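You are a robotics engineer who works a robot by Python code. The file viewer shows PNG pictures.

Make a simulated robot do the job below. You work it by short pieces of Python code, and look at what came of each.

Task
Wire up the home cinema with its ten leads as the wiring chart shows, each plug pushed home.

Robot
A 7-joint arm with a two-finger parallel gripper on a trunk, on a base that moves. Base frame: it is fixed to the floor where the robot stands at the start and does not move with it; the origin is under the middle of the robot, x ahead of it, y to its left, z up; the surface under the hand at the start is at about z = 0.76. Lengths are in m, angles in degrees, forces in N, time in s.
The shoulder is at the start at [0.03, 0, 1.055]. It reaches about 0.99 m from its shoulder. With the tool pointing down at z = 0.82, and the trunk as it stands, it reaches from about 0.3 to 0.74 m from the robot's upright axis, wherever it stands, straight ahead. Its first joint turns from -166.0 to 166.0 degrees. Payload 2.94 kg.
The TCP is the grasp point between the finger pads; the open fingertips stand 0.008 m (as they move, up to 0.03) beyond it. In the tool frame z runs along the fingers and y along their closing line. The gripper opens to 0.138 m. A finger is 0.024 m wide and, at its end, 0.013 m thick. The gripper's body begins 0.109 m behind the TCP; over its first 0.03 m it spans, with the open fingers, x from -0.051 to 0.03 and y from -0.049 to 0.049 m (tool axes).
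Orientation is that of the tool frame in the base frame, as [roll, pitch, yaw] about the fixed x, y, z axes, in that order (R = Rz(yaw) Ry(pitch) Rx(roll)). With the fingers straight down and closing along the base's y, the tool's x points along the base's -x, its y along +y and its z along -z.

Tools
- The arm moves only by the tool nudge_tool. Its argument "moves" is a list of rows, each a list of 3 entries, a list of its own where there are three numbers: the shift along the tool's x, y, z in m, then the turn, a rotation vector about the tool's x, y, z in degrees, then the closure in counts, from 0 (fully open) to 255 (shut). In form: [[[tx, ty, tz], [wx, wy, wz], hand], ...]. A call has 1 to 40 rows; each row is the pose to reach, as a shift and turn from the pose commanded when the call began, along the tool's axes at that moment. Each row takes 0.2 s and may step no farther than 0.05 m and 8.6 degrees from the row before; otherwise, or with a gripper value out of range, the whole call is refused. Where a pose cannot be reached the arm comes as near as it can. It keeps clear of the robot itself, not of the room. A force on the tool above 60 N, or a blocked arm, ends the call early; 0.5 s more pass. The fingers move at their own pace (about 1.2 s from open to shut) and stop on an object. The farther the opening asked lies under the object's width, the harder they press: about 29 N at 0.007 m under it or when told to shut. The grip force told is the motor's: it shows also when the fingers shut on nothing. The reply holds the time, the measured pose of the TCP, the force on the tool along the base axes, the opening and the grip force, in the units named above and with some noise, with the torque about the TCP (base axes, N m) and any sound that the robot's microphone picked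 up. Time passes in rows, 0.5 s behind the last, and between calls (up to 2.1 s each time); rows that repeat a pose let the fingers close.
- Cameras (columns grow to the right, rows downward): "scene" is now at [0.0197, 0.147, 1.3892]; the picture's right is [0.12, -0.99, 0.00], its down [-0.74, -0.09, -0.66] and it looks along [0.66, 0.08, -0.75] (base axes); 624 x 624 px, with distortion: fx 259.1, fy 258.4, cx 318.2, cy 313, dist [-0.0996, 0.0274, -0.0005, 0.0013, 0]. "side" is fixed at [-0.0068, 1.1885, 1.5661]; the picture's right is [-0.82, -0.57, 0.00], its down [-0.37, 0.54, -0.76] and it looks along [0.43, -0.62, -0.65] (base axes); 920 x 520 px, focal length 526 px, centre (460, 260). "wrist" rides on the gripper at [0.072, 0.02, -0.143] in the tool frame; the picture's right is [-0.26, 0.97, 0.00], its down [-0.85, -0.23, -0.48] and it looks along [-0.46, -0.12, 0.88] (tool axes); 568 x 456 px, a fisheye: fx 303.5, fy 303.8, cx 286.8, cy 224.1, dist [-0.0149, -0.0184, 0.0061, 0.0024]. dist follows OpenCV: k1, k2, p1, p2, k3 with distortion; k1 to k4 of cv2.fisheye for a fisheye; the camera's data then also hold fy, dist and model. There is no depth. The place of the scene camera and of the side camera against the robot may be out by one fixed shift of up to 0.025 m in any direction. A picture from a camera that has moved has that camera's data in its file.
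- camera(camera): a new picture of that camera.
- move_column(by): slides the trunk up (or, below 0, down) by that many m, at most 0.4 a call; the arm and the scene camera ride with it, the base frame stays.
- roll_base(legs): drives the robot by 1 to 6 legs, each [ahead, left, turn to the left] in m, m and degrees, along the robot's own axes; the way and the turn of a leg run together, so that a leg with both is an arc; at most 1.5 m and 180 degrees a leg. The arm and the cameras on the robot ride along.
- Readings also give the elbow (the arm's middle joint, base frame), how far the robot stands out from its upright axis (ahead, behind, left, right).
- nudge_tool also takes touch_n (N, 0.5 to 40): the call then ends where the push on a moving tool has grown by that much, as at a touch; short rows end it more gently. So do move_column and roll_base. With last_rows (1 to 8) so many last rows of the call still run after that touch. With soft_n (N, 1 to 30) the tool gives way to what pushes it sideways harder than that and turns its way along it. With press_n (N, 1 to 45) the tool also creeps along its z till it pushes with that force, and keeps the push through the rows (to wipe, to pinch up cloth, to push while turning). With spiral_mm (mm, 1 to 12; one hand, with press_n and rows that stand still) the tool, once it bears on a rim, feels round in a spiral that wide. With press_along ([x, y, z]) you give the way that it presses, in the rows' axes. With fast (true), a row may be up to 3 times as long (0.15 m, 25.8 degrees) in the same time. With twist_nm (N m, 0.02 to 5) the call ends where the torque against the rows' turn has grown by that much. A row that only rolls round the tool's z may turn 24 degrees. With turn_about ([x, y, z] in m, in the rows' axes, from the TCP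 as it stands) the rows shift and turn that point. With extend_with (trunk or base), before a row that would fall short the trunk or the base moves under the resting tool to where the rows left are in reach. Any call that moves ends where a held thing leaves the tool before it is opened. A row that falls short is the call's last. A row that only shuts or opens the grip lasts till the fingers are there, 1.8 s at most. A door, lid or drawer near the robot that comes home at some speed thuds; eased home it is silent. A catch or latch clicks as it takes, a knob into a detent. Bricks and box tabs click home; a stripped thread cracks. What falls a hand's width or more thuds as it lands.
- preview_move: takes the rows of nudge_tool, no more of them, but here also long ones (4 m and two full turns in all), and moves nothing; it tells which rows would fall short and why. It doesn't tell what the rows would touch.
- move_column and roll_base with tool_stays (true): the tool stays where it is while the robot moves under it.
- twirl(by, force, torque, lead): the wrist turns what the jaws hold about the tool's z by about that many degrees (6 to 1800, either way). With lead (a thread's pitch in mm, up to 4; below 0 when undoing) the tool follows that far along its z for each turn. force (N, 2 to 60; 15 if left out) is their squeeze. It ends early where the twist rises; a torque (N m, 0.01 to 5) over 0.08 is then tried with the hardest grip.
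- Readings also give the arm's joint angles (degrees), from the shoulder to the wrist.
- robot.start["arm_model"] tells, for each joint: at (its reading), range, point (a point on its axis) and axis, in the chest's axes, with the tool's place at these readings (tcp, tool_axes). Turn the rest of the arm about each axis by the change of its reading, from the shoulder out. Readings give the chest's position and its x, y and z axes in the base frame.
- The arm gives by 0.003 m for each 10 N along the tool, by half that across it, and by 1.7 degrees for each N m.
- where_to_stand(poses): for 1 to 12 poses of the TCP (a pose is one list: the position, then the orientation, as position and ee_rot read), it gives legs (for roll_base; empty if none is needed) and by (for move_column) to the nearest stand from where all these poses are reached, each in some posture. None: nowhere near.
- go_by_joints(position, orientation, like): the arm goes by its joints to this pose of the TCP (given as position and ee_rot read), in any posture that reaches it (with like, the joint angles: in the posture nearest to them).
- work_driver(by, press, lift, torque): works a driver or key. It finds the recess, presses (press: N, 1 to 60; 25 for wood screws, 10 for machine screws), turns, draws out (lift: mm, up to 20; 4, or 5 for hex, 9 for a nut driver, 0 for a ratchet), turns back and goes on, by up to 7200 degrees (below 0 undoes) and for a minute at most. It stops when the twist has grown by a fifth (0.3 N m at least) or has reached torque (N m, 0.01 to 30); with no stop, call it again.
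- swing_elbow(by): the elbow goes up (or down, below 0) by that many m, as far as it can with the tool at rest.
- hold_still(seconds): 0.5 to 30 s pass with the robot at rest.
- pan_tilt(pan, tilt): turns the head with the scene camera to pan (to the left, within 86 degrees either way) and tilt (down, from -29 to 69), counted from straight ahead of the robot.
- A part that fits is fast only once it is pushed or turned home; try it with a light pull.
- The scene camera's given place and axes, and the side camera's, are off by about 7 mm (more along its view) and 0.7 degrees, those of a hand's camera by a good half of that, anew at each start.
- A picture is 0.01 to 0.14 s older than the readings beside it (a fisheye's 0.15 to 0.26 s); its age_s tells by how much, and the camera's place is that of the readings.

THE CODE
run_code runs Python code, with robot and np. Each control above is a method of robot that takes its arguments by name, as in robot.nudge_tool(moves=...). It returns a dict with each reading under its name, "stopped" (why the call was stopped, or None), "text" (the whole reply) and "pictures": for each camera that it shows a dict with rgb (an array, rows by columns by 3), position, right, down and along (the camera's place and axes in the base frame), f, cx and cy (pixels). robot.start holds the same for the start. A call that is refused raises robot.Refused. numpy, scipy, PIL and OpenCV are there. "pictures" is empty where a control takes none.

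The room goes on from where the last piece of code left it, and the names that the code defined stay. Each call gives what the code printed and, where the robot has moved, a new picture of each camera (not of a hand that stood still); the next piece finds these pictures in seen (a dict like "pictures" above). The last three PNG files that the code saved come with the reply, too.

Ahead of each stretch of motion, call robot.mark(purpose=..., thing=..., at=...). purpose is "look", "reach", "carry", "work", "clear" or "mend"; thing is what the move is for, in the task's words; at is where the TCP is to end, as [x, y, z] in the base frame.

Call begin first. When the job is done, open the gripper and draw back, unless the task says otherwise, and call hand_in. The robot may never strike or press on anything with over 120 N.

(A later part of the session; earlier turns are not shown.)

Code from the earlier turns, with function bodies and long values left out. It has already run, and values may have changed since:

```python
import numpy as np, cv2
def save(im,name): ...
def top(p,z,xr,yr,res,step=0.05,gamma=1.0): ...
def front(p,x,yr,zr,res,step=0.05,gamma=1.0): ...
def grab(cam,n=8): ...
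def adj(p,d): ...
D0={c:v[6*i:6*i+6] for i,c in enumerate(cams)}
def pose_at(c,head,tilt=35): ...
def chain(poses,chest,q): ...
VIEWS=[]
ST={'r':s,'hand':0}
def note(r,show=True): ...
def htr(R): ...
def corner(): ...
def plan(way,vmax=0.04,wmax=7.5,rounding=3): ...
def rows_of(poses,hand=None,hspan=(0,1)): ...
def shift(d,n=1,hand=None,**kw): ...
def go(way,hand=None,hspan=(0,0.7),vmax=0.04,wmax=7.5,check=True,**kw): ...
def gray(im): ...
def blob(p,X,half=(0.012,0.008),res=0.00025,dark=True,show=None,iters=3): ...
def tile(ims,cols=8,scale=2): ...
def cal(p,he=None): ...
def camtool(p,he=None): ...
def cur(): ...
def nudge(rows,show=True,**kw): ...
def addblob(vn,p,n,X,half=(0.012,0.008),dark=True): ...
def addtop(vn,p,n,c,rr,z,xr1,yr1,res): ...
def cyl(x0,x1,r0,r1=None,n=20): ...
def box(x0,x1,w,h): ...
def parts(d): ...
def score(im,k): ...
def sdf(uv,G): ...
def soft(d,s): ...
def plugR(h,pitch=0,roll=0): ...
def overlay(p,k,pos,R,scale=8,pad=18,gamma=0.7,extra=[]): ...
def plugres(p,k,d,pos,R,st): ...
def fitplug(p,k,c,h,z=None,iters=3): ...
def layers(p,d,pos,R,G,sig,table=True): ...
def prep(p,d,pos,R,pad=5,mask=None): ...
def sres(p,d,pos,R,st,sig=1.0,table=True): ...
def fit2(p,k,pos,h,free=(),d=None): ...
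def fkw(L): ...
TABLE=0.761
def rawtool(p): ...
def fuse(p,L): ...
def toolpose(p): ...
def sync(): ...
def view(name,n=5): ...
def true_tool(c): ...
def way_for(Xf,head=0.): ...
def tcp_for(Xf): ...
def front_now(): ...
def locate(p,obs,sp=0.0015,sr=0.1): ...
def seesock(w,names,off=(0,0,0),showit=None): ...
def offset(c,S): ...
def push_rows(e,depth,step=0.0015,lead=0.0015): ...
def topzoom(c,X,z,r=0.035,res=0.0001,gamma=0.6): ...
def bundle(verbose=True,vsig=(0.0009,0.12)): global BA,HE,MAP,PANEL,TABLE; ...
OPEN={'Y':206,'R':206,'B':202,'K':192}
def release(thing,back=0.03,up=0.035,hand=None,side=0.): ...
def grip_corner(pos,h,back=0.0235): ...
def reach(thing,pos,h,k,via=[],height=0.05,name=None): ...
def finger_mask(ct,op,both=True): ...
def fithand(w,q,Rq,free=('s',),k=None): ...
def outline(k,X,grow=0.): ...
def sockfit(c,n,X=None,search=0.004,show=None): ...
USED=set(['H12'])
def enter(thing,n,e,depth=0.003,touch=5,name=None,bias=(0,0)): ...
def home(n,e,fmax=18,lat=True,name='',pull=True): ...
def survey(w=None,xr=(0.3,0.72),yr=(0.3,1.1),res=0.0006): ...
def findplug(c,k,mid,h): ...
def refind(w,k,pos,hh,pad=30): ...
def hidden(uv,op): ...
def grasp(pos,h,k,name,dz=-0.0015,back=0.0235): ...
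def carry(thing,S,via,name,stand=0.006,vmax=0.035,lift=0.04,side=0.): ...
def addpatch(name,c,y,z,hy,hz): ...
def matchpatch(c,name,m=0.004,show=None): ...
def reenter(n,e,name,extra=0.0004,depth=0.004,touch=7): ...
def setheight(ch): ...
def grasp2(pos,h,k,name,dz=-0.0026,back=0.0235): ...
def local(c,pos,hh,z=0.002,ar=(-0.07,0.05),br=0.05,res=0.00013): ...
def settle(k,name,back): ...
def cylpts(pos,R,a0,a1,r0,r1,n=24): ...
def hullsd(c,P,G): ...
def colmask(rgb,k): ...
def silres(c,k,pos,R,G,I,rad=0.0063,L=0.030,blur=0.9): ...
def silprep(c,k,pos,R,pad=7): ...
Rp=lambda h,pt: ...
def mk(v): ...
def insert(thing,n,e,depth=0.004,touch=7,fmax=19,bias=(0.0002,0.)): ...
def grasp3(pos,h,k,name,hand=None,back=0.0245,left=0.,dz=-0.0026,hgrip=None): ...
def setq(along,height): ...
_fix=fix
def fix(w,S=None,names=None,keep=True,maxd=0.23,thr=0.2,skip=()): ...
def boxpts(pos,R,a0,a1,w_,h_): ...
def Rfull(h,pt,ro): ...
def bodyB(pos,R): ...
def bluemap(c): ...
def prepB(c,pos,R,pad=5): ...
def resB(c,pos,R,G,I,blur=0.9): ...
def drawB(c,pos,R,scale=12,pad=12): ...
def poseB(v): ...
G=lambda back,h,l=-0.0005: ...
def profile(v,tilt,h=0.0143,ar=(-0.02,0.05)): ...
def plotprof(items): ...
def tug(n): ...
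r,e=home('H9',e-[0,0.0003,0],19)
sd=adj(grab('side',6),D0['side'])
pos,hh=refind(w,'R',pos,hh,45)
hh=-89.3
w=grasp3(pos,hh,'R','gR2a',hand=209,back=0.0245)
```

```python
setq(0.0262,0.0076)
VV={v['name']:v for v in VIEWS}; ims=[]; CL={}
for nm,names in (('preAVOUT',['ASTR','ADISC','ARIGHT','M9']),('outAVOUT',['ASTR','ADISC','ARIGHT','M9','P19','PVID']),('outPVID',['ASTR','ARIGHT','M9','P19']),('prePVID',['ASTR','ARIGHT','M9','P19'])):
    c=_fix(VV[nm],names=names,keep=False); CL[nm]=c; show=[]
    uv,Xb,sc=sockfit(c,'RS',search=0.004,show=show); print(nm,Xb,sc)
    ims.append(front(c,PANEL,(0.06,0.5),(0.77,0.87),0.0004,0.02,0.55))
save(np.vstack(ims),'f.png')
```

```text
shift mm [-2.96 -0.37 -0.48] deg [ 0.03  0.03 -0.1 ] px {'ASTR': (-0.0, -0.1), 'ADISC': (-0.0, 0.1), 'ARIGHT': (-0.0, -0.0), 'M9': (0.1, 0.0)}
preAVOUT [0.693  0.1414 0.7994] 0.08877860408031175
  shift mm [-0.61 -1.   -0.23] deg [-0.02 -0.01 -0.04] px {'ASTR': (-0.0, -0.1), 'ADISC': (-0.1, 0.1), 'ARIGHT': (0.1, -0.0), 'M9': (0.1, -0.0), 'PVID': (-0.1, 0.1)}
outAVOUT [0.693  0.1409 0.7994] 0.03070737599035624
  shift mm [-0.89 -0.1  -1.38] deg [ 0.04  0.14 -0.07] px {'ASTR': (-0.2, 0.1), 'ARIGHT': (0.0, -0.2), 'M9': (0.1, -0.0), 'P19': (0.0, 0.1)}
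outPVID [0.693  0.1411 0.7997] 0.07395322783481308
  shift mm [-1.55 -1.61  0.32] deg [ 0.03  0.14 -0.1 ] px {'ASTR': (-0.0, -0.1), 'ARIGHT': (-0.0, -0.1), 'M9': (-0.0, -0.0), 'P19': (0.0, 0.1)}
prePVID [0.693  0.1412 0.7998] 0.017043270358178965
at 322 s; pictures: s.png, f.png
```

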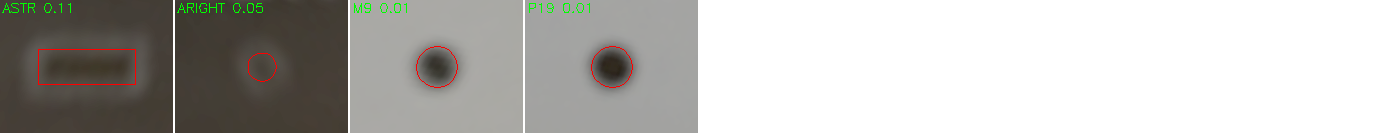

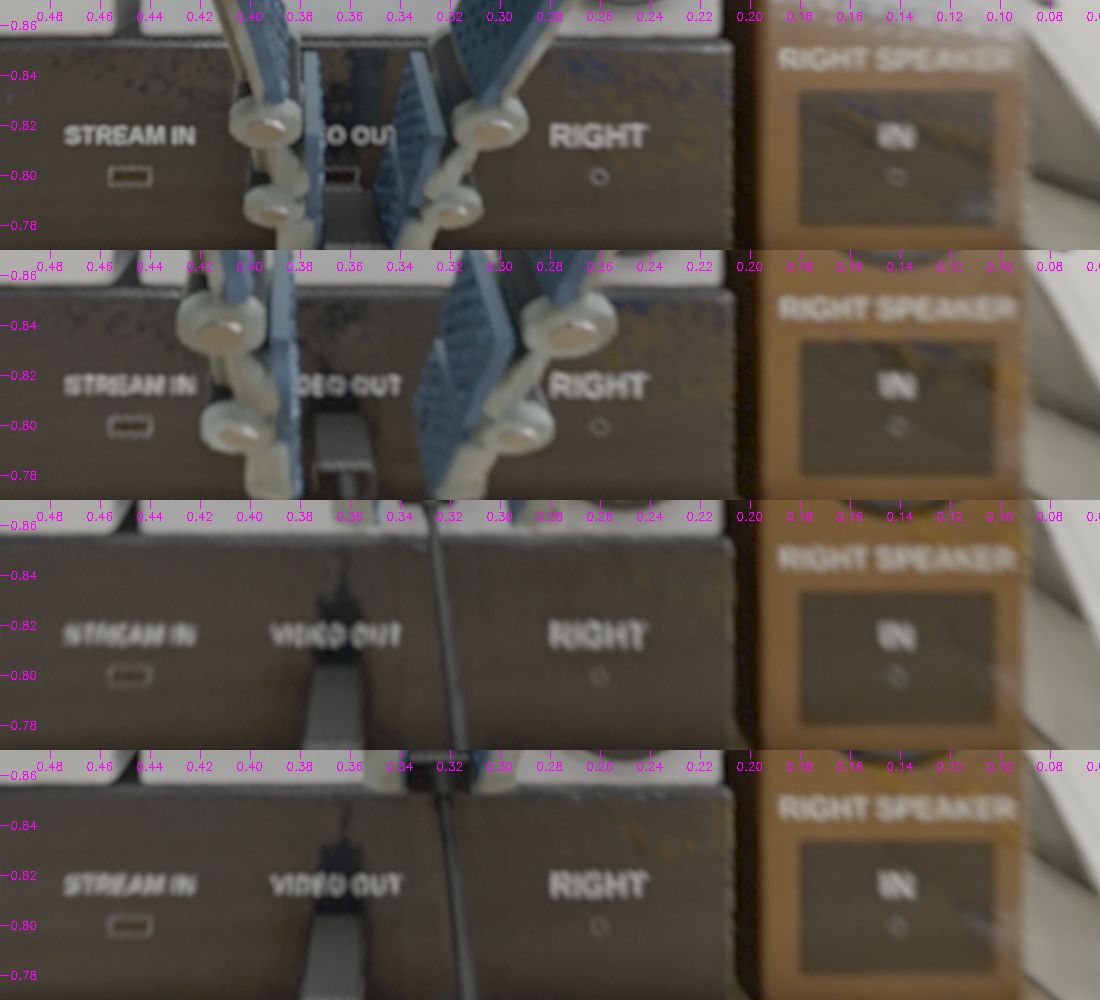

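```python
MAP['RS']=np.array([PANEL,0.1412,0.7995])
cp=CL['prePVID']
addpatch('tVOUT',cp,0.366,0.8165,0.029,0.007); addpatch('tRSPK',cp,0.163,0.847,0.029,0.007); addpatch('tIN',cp,0.1415,0.8165,0.011,0.007)
w=carry('red plug to AMPLIFIER RIGHT',MAP['ARIGHT'],[(0.42,0.27,0.845,-58,35),(0.515,0.22,0.85,-15,35),(0.575,0.228,0.812,-2,35)],'preARIGHT',lift=0.035,side=-0.025)
c_=fix(w,MAP['ARIGHT'],skip=('ARIGHT',)); e=offset(c_,MAP['ARIGHT'])
```

```text
t 326.6 stop None pos [0.6402, 0.2603, 0.8232] rot [-179.5, 35.2, -180.0] F [0.8, 0.5, 0.0] T [-0.01, 0.01, 0.02] open 0.0125 29.3 q [-3.1, 23.4, -14.9, 103.0, 28.8, 21.5, -32.1]
   > joints allow a turn about the tool's z of: [230.0, -210.0]
   > stops so far: 1
   corner [0.6461 0.2595 0.7911] head,tilt [-0.28 35.17] roll -0.44
  nose-socket mm [-6.73 -1.07 -0.67] plug roll,pitch(down+),yaw [-0.23 -0.03 -0.28]
  shift mm [-0.66 -0.79 -0.02] deg [-0.02 -0.    0.04] px {'ASTR': (-0.3, -0.0), 'RS': (0.0, -0.2), 'tSTREAM': (0.0, -0.1), 't19V': (0.1, 0.2), 'tIN': (0.0, 0.1)}
  nose-socket mm [-7.37 -1.76 -0.68] plug roll,pitch(down+),yaw [-0.25 -0.04 -0.25]
at 327 s; pictures: scene, wrist, side, f.png, g.png
```

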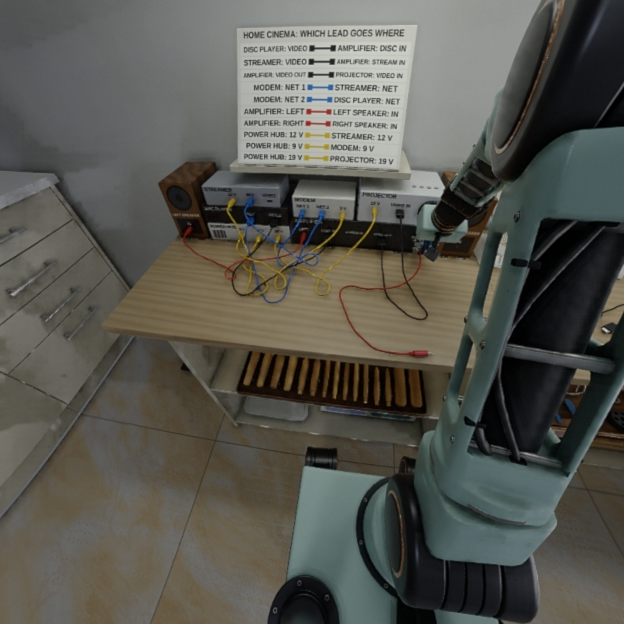

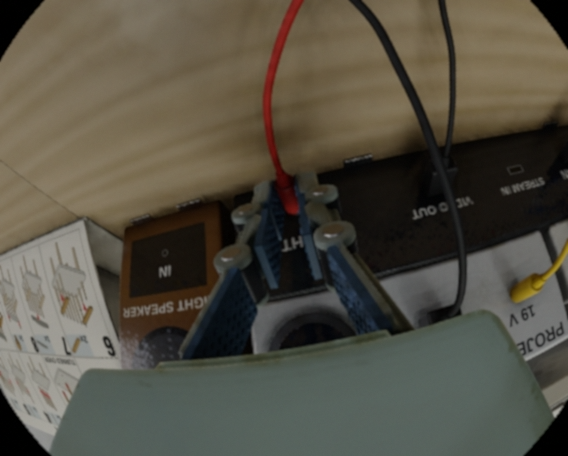

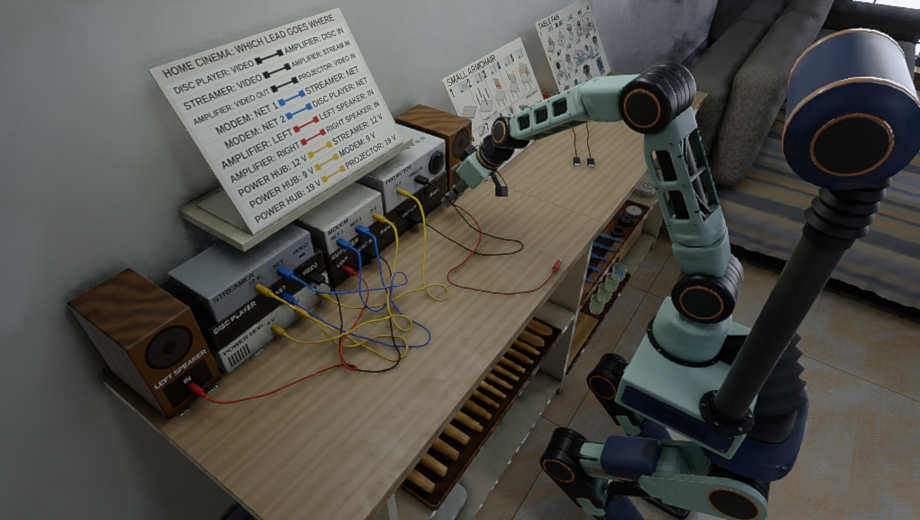

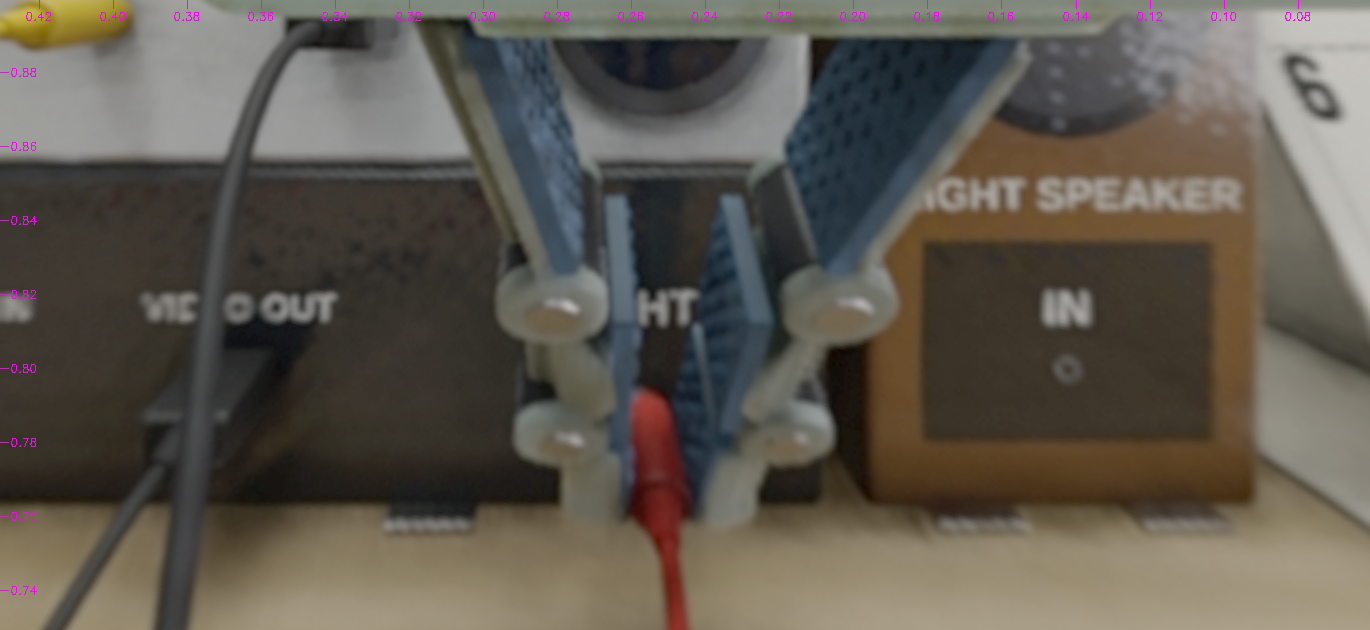

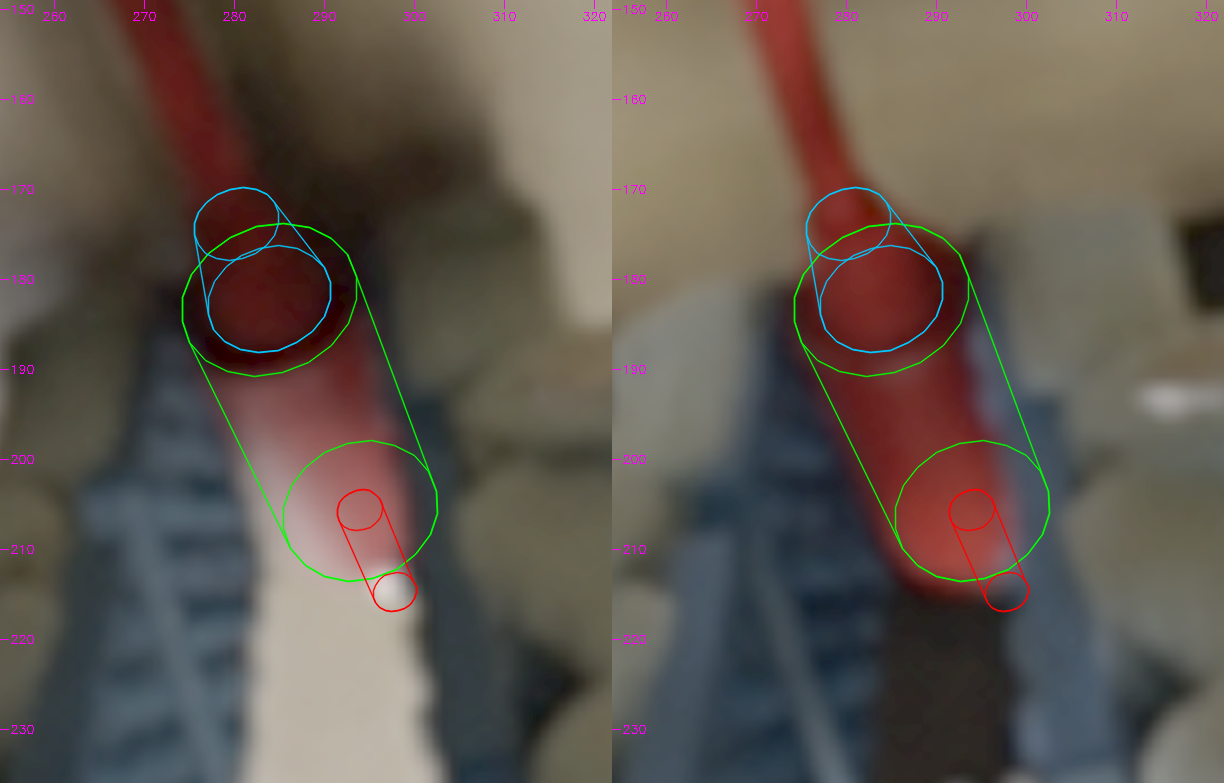

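```python
r,e=insert('push the red plug home in AMPLIFIER RIGHT','ARIGHT',e,bias=(0.0001,-0.0001))
print(USED)
```

```text
shift mm [-0.88 -0.91  0.22] deg [ 0.01 -0.01  0.02] px {'ASTR': (-0.4, -0.0), 'RS': (-0.0, -0.2), 'tSTREAM': (0.0, -0.1), 't19V': (0.1, 0.3), 'tIN': (0.1, 0.1)}
  nose-socket mm [-5.5   0.74 -0.39] plug roll,pitch(down+),yaw [-0.24 -0.   -0.24]
t 329.4 stop None pos [0.6515, 0.261, 0.8232] rot [-179.6, 35.1, -180.0] F [0.5, 0.1, 0.2] T [0.03, -0.03, 0.03] open 0.0125 28.7 q [-3.5, 25.0, -15.2, 100.5, 28.4, 22.5, -31.0]
   > joints allow a turn about the tool's z of: [230.0, -210.0]
   > stops so far: 1
   corner [0.6577 0.2611 0.7912] head,tilt [-0.27 35.07] roll -0.41
  shift mm [-1.47 -0.48  0.07] deg [-0.04 -0.06  0.05] px {'ASTR': (-0.4, 0.0), 'RS': (0.1, -0.2), 'tSTREAM': (0.0, -0.1), 't19V': (0.1, 0.2), 'tRSPK': (-0.1, 0.1), 'tIN': (0.1, 0.0)}
  nose-socket mm [ 3.53  0.13 -0.34] plug roll,pitch(down+),yaw [-0.24  0.01 -0.22]
t 331.8 stop None pos [0.6628, 0.2615, 0.8238] rot [-179.8, 34.2, 179.9] F [-17.0, 1.6, 1.8] T [0.01, 0.34, 0.02] open 0.0125 28.7 q [-3.8, 27.3, -15.9, 96.6, 27.7, 25.2, -29.5]
   > joints allow a turn about the tool's z of: [230.0, -210.0]
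   > heard: snap
   > stops so far: 1
   corner [0.6697 0.2615 0.7922] head,tilt [-0.19 34.27] roll -0.13
  shift mm [-1.16 -1.04 -0.39] deg [-0.04 -0.08  0.02] px {'ASTR': (-0.4, 0.0), 'RS': (0.1, -0.1), 'tSTREAM': (-0.0, -0.1), 't19V': (0.2, 0.2), 'tRSPK': (-0.1, 0.0), 'tIN': (0.1, 0.0)}
  nose-socket mm [15.97 -0.08 -0.27] plug roll,pitch(down+),yaw [ 0.04  0.79 -0.17]
t 332.7 stop None pos [0.6623, 0.2615, 0.8235] rot [-179.7, 35.5, -180.0] F [6.2, 0.0, -1.9] T [0.05, -0.09, 0.02] open 0.0125 29.1 q [-3.0, 26.3, -14.7, 98.5, 28.5, 22.8, -30.9]
   > joints allow a turn about the tool's z of: [230.0, -210.0]
   > stops so far: 1
   corner [0.6697 0.2603 0.7918] head,tilt [-0.17 35.51] roll -0.33
  shift mm [-0.11 -0.63  0.05] deg [0.08 0.16 0.06] px {'ASTR': (-0.2, -0.0), 'RS': (0.0, -0.4), 'tSTREAM': (0.1, -0.1), 't19V': (-0.0, 0.2), 'tRSPK': (0.1, 0.2), 'tIN': (-0.0, 0.0)}
  nose-socket mm [16.43 -0.43 -0.3 ] plug roll,pitch(down+),yaw [-0.04 -0.21 -0.1 ]
{'DNET', 'P19', 'DVID', 'H12', 'AVOUT', 'MN2', 'ALEFT', 'H19', 'ARIGHT', 'H9', 'MN1', 'ADISC', 'S12', 'PVID', 'SNET', 'LS', 'M9'}
at 333 s; pictures: scene, wrist, side, g.png
```

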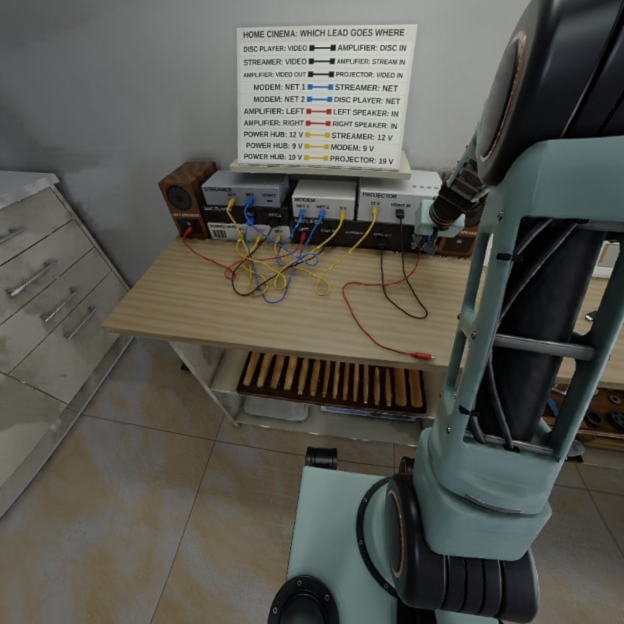

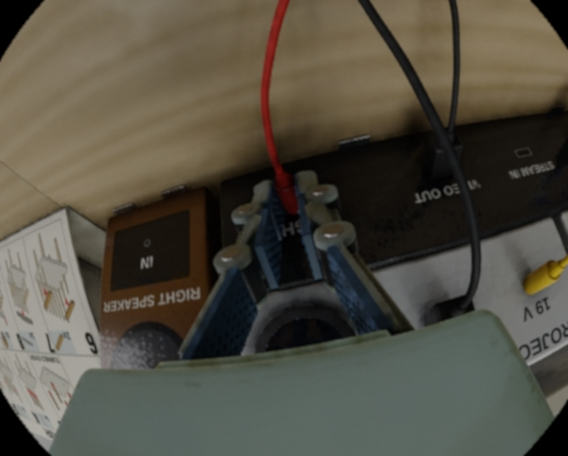

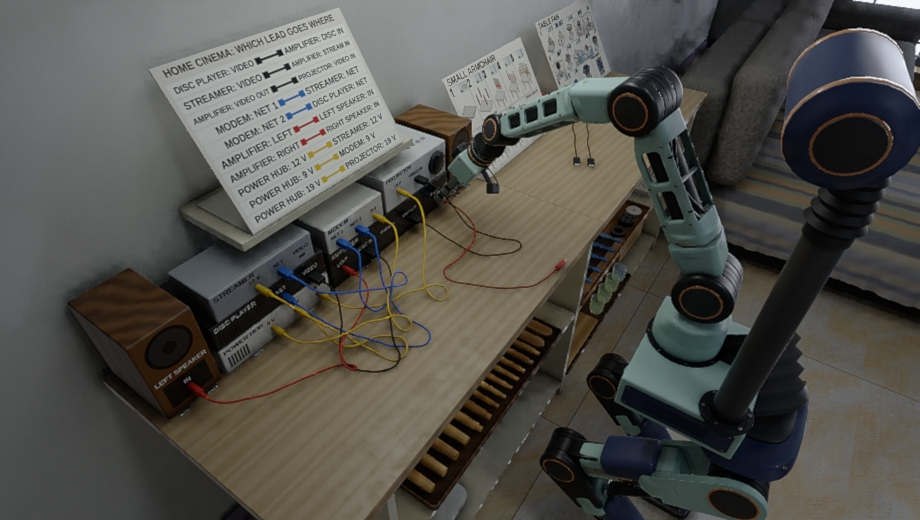

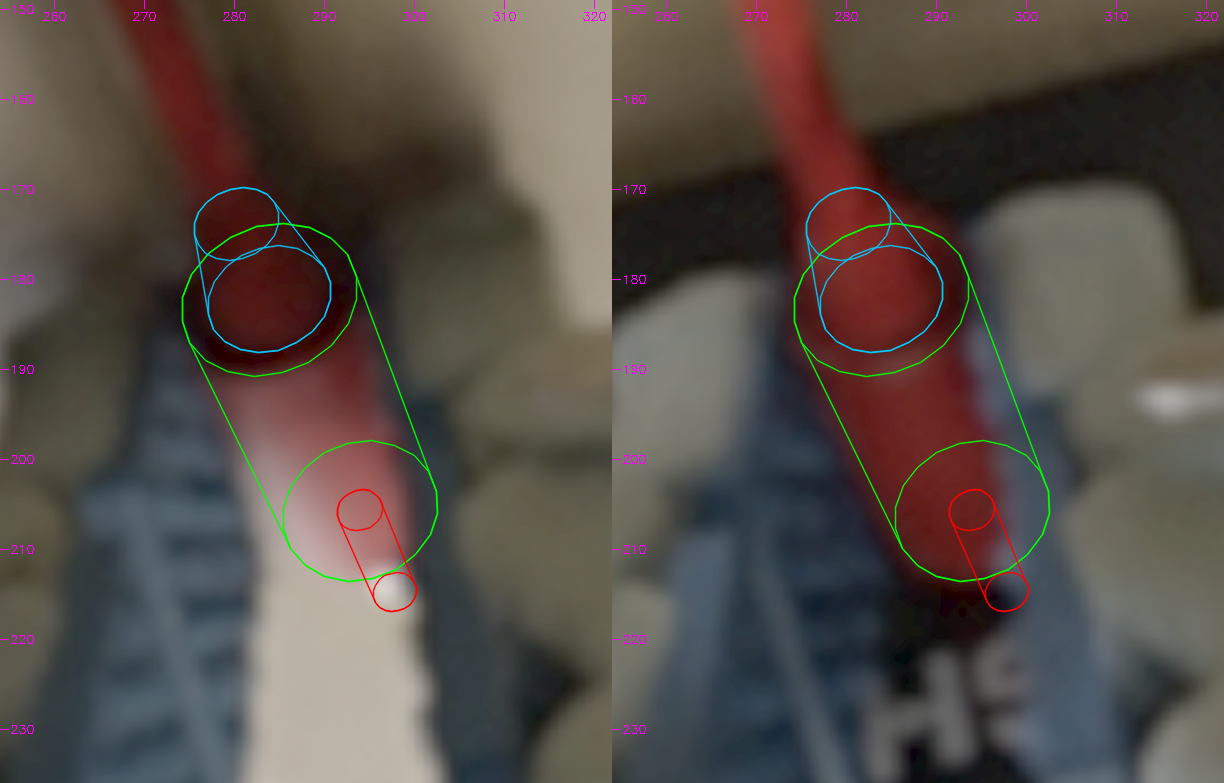

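```python
sd=adj(grab('side',8),D0['side'])
save(top(sd,TABLE+0.005,(0.28,0.45),(0.2,0.45),0.0003,0.02,0.7),'c.png')
best=None
for m in ((0.318,0.275),(0.322,0.283),(0.315,0.268)):
    p_,h_,e_=fitplug(sd,'R',np.array(m),-95); p_,h_,e_,_=fit2(sd,'R',p_,h_); print(p_,h_,e_)
    if best is None or e_<best[2]: best=(p_,h_,e_)
pos,hh=best[:2]
cn=corner()
robot.mark(purpose='clear',thing='red plug in AMPLIFIER RIGHT',at=[float(x) for x in pose_at([0.52,0.255,0.865],-25)[0]])
rows=[[[0.,0.,0.],[0.,0.,0.],OPEN['R']]]; ST['hand']=OPEN['R']
rows+=rows_of(plan([(cn[0]-0.035,cn[1]-0.004,cn[2]+0.03,0,35),(0.52,0.255,0.865,-25,35)],0.04))
nudge(rows); w=view('afterARIGHT',4)
g=grip_corner(pos,hh)
robot.mark(purpose='reach',thing='other plug of the red lead (RIGHT)',at=[float(x) for x in pose_at([g[0],g[1],TABLE],hh)[0]])
note(robot.roll_base(legs=[[0,-0.285,0]],tool_stays=True)); ST['stand']+=1; sync(); print(ST['r']['robot x, y, heading'],corner())
```

```text
[0.315  0.27   0.7662] -93.66637099025851 7.222117325603947
[0.3144 0.269  0.7662] -90.25294079835761 7.004150534266976
[0.3144 0.269  0.7662] -90.25122229010798 7.003983868712214
t 335.6 stop None pos [0.5112, 0.2578, 0.8964] rot [179.6, 34.7, 155.4] F [0.9, -0.3, -0.1] T [0.0, 0.0, -0.01] open 0.0257 0.1 q [-40.5, 0.5, -42.7, 119.3, -24.8, 30.2, 41.0]
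   > joints allow a turn about the tool's z of: [130.0, -210.0]
   > stops so far: 1
   corner [0.5171 0.2559 0.8655] head,tilt [-24.47  34.68] roll 0.21
t 341.8 stop None pos [0.5104, 0.2631, 0.8967] rot [179.6, 34.6, 154.8] F [-0.3, 1.2, -0.3] T [0.04, -0.01, 0.03] open 0.0257 0.1 q [-60.7, 15.7, -27.6, 102.1, -30.0, 49.6, 77.4]
   > stops so far: 1
[-0.0173, 0.052, 0.5] [0.517  0.2595 0.865 ]
at 342 s; pictures: scene, wrist, side, c.png
```

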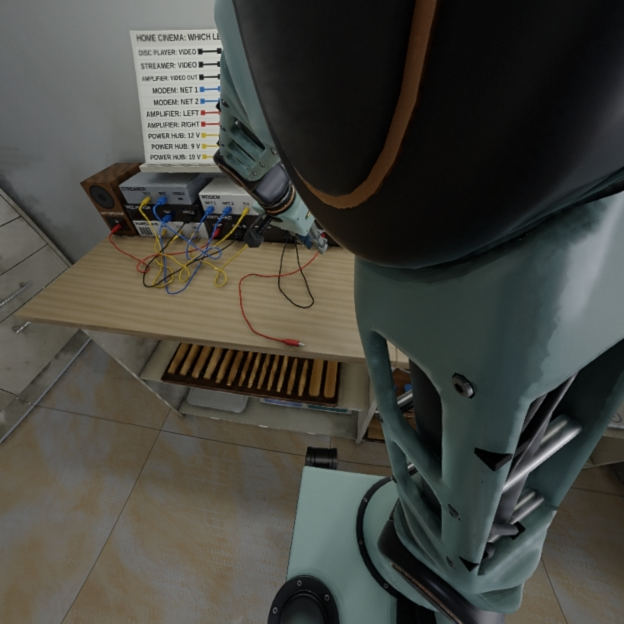

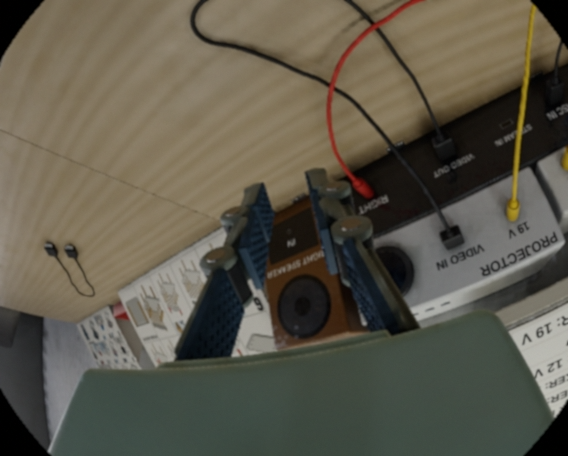

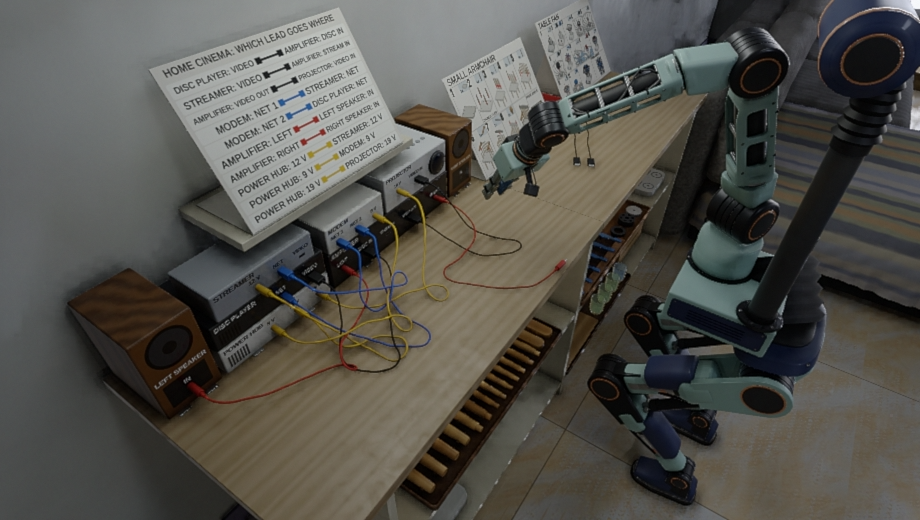

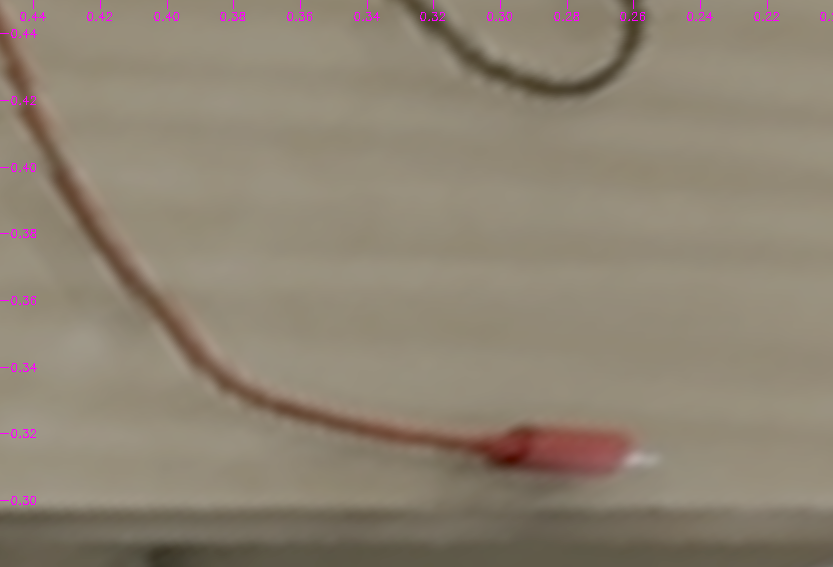

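```python
hh=-92.
w=reach('other plug of the red lead (RIGHT)',pos,hh,'R',via=[(0.40,0.285,0.845,-70,35)],name='preR2b',height=0.042)
pos,hh=refind(w,'R',pos,hh,45)
```

```text
t 344.6 stop None pos [0.3156, 0.2996, 0.8338] rot [179.8, 35.2, 87.9] F [0.4, -0.4, 0.9] T [-0.04, 0.03, -0.01] open 0.0257 0.1 q [-74.8, 29.6, -30.1, 94.9, -8.8, 85.7, 140.1]
   > joints allow a turn about the tool's z of: [90.0, -350.0]
   > stops so far: 1
   corner [0.3155 0.2921 0.8021] head,tilt [-92.12  35.19] roll 0.13
  plug R [0.3161 0.2667 0.7662] -94.2 rms 6.3
at 345 s; pictures: scene, wrist, side, a.png
```

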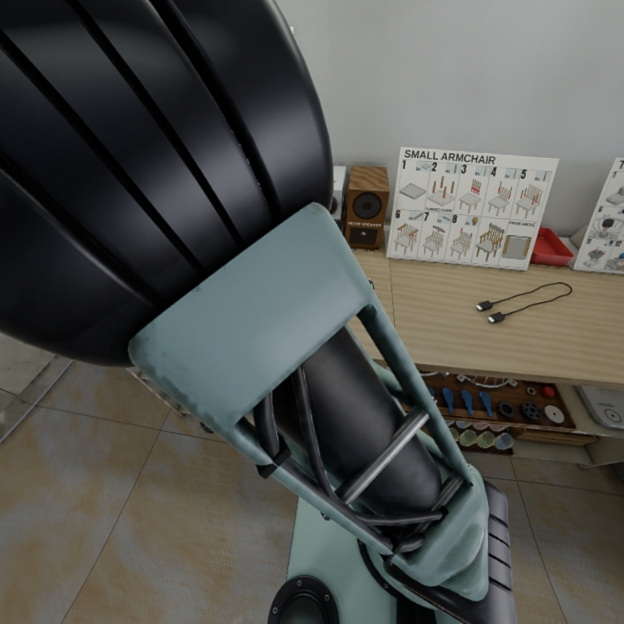

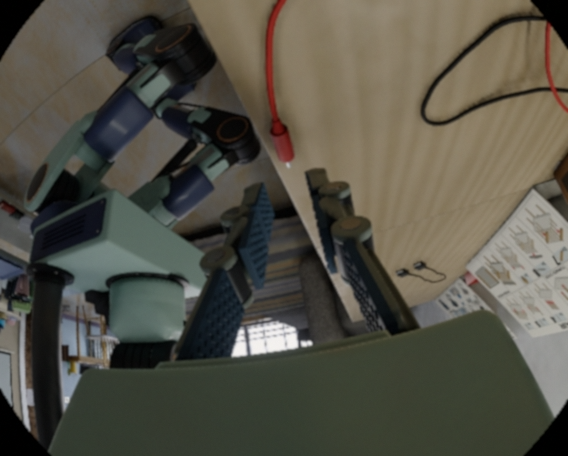

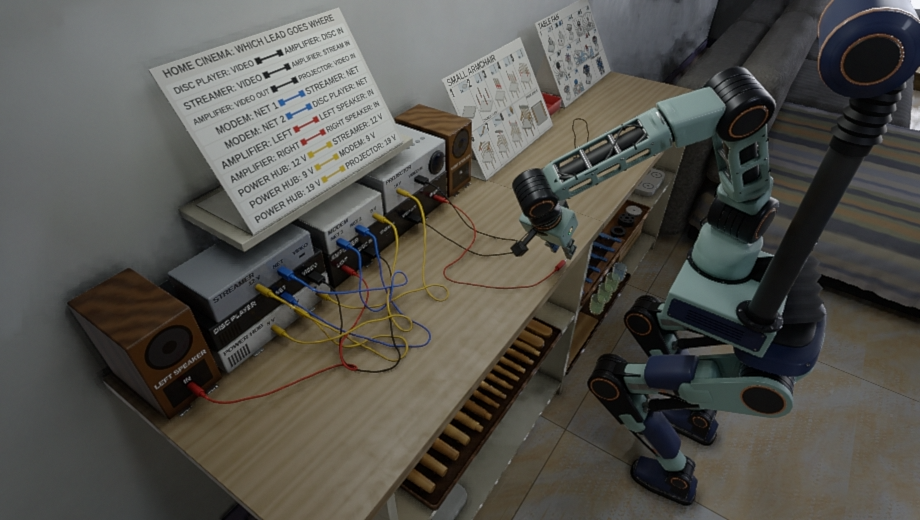

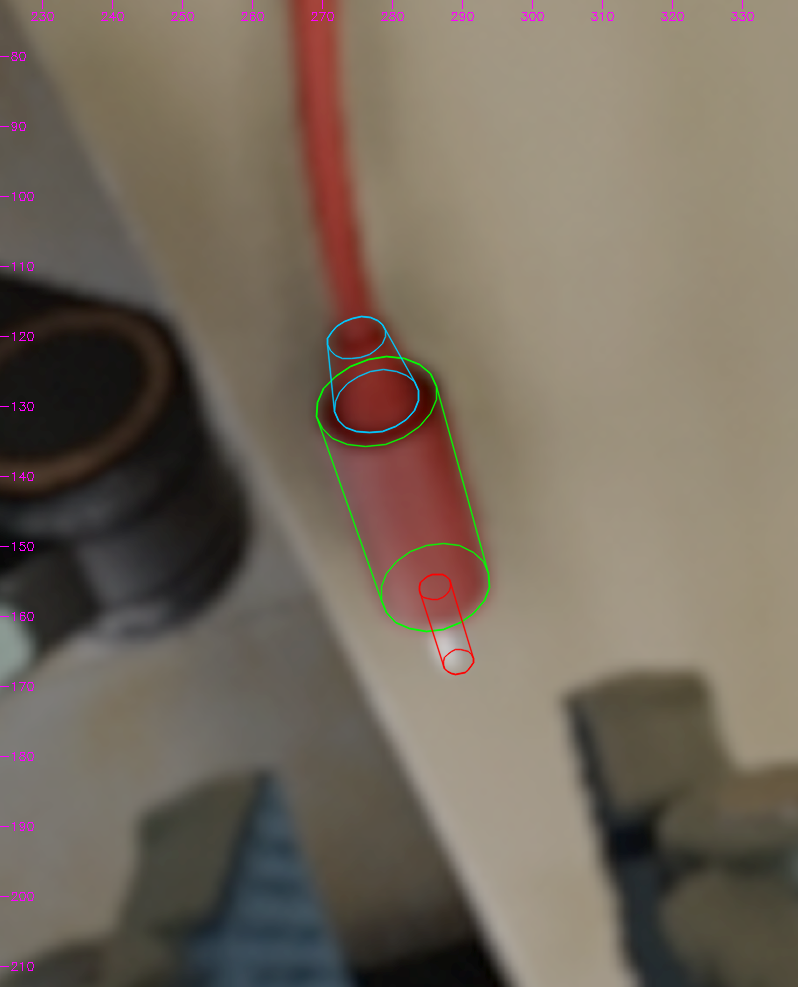

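```python
w=grasp3(pos,hh-0.5,'R','gR2b',hand=211,back=0.0245)
```

```text
t 346.6 stop None pos [0.3183, 0.2981, 0.7904] rot [-180.0, 34.6, 85.6] F [0.9, -0.6, 2.3] T [-0.06, -0.02, 0.01] open 0.0129 28.6 q [-73.2, 33.5, -29.4, 96.7, -6.2, 80.5, 141.6]
   > joints allow a turn about the tool's z of: [90.0, -360.0]
   > stops so far: 1
   corner [0.3175 0.2918 0.7576] head,tilt [-94.42  34.6 ] roll -0.03
  in hand {'s': np.float64(1.72)} rms 14.3
  corner is 26.2 mm behind the front
  axis height 7.7 -> 7.8
at 347 s; pictures: scene, wrist, side, g.png
```

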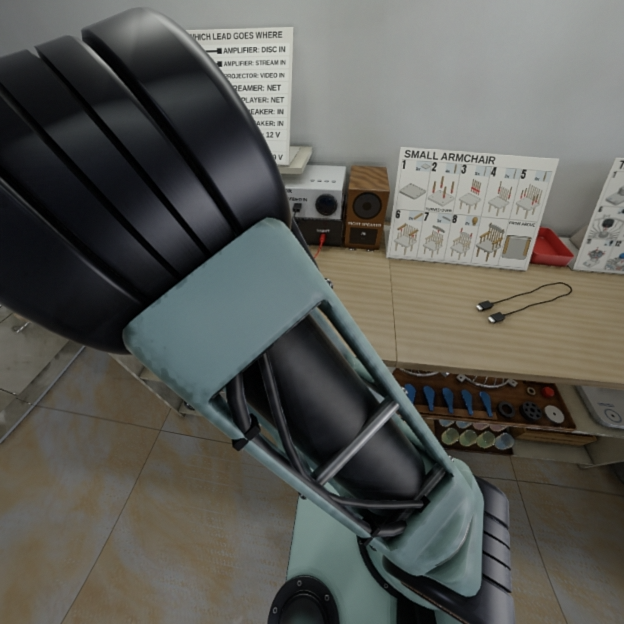

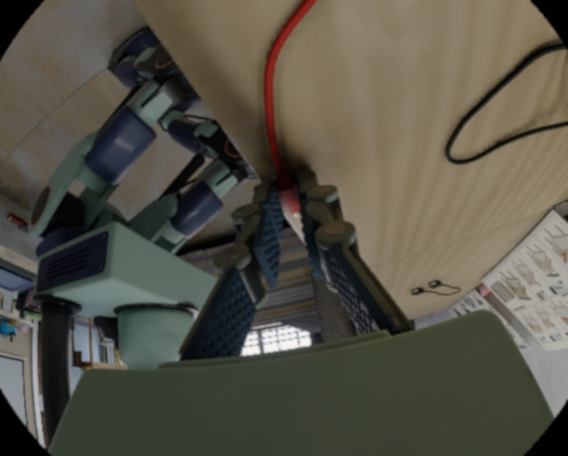

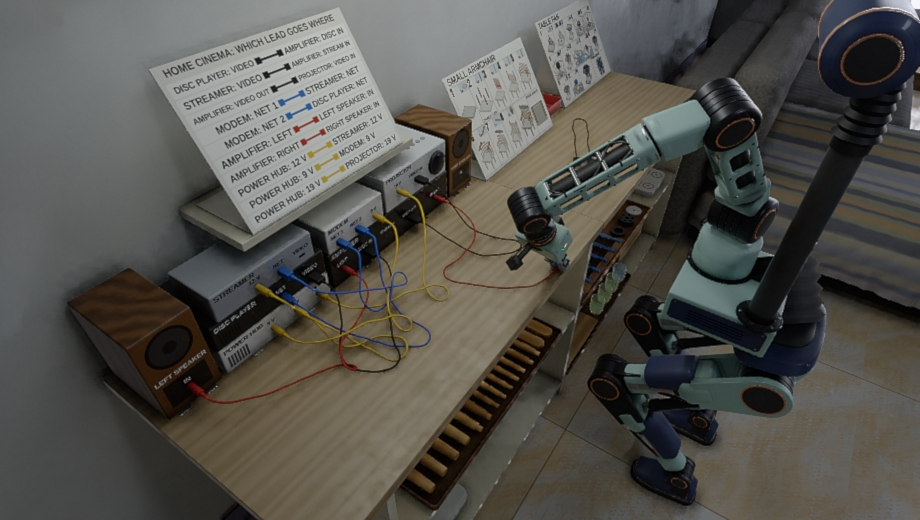

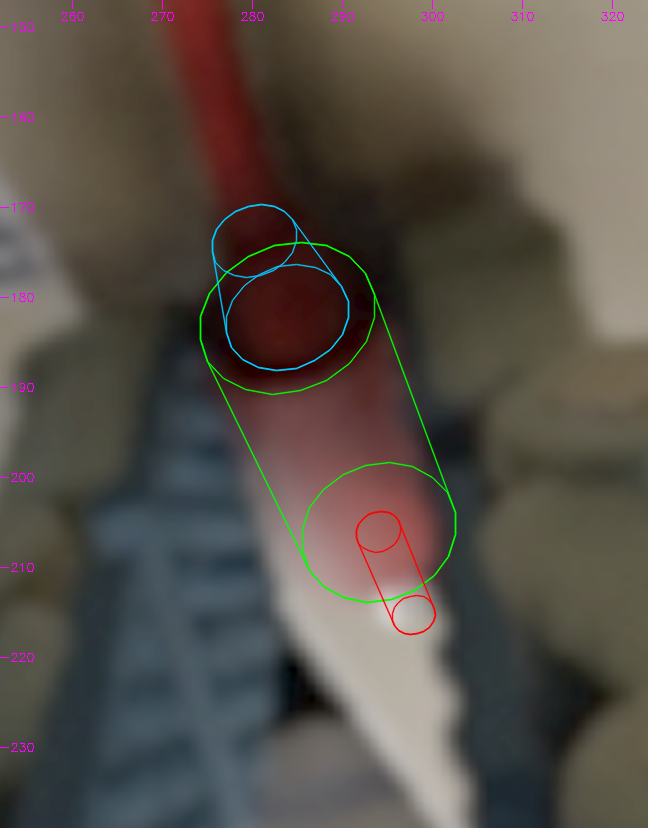

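```python
setq(0.0252,0.0079)
VV={v['name']:v for v in VIEWS}
ca=_fix(VV['inARIGHT'],names=['ASTR','RS','tSTREAM','t19V','tRSPK','tIN'],keep=False)
uv,Xb,sc=sockfit(ca,'RS',search=0.003); print(Xb,sc); MAP['RS']=np.array(Xb)
addpatch('rsBL',ca,0.1805,0.7815,0.009,0.009); addpatch('rsBR',ca,0.1025,0.7815,0.008,0.009); addpatch('rsTL',ca,0.1805,0.833,0.009,0.007); addpatch('tAKER',ca,0.112,0.847,0.018,0.007)
w=carry('red plug to RIGHT SPEAKER IN',MAP['RS'],[(0.39,0.235,0.84,-62,35),(0.50,0.155,0.845,-18,35),(0.575,0.14,0.812,-2,35)],'preRS',lift=0.03)
c_=fix(w,MAP['RS'],skip=('RS','tIN'),maxd=0.26); e=offset(c_,MAP['RS'])
```

```text
shift mm [-1.47 -0.48  0.07] deg [-0.04 -0.06  0.05] px {'ASTR': (-0.4, 0.0), 'RS': (0.1, -0.2), 'tSTREAM': (0.0, -0.1), 't19V': (0.1, 0.2), 'tRSPK': (-0.1, 0.1), 'tIN': (0.1, 0.0)}
[0.693  0.1411 0.7996] 0.0355914611790267
t 351.6 stop None pos [0.6402, 0.1393, 0.8251] rot [-179.5, 34.6, -179.9] F [-0.2, -0.7, 0.1] T [-0.01, 0.01, 0.01] open 0.0129 29.0 q [-16.1, 23.4, -7.0, 101.8, -10.8, 21.2, 19.9]
   > joints allow a turn about the tool's z of: [210.0, -230.0]
   > stops so far: 1
   corner [0.6476 0.1395 0.7933] head,tilt [-0.14 34.67] roll -0.46
  nose-socket mm [-6.15 -1.69  1.57] plug roll,pitch(down+),yaw [-0.42 -0.06 -0.15]
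  shift mm [-2.63 -0.69 -0.07] deg [-0.13  0.01  0.04] px {'tRIGHT': (0.1, -0.1), 'rsBL': (-0.1, 0.1)}
  nose-socket mm [-8.79 -2.49  1.51] plug roll,pitch(down+),yaw [-0.56 -0.05 -0.11]
at 352 s; pictures: scene, wrist, side, f.png, g.png
```

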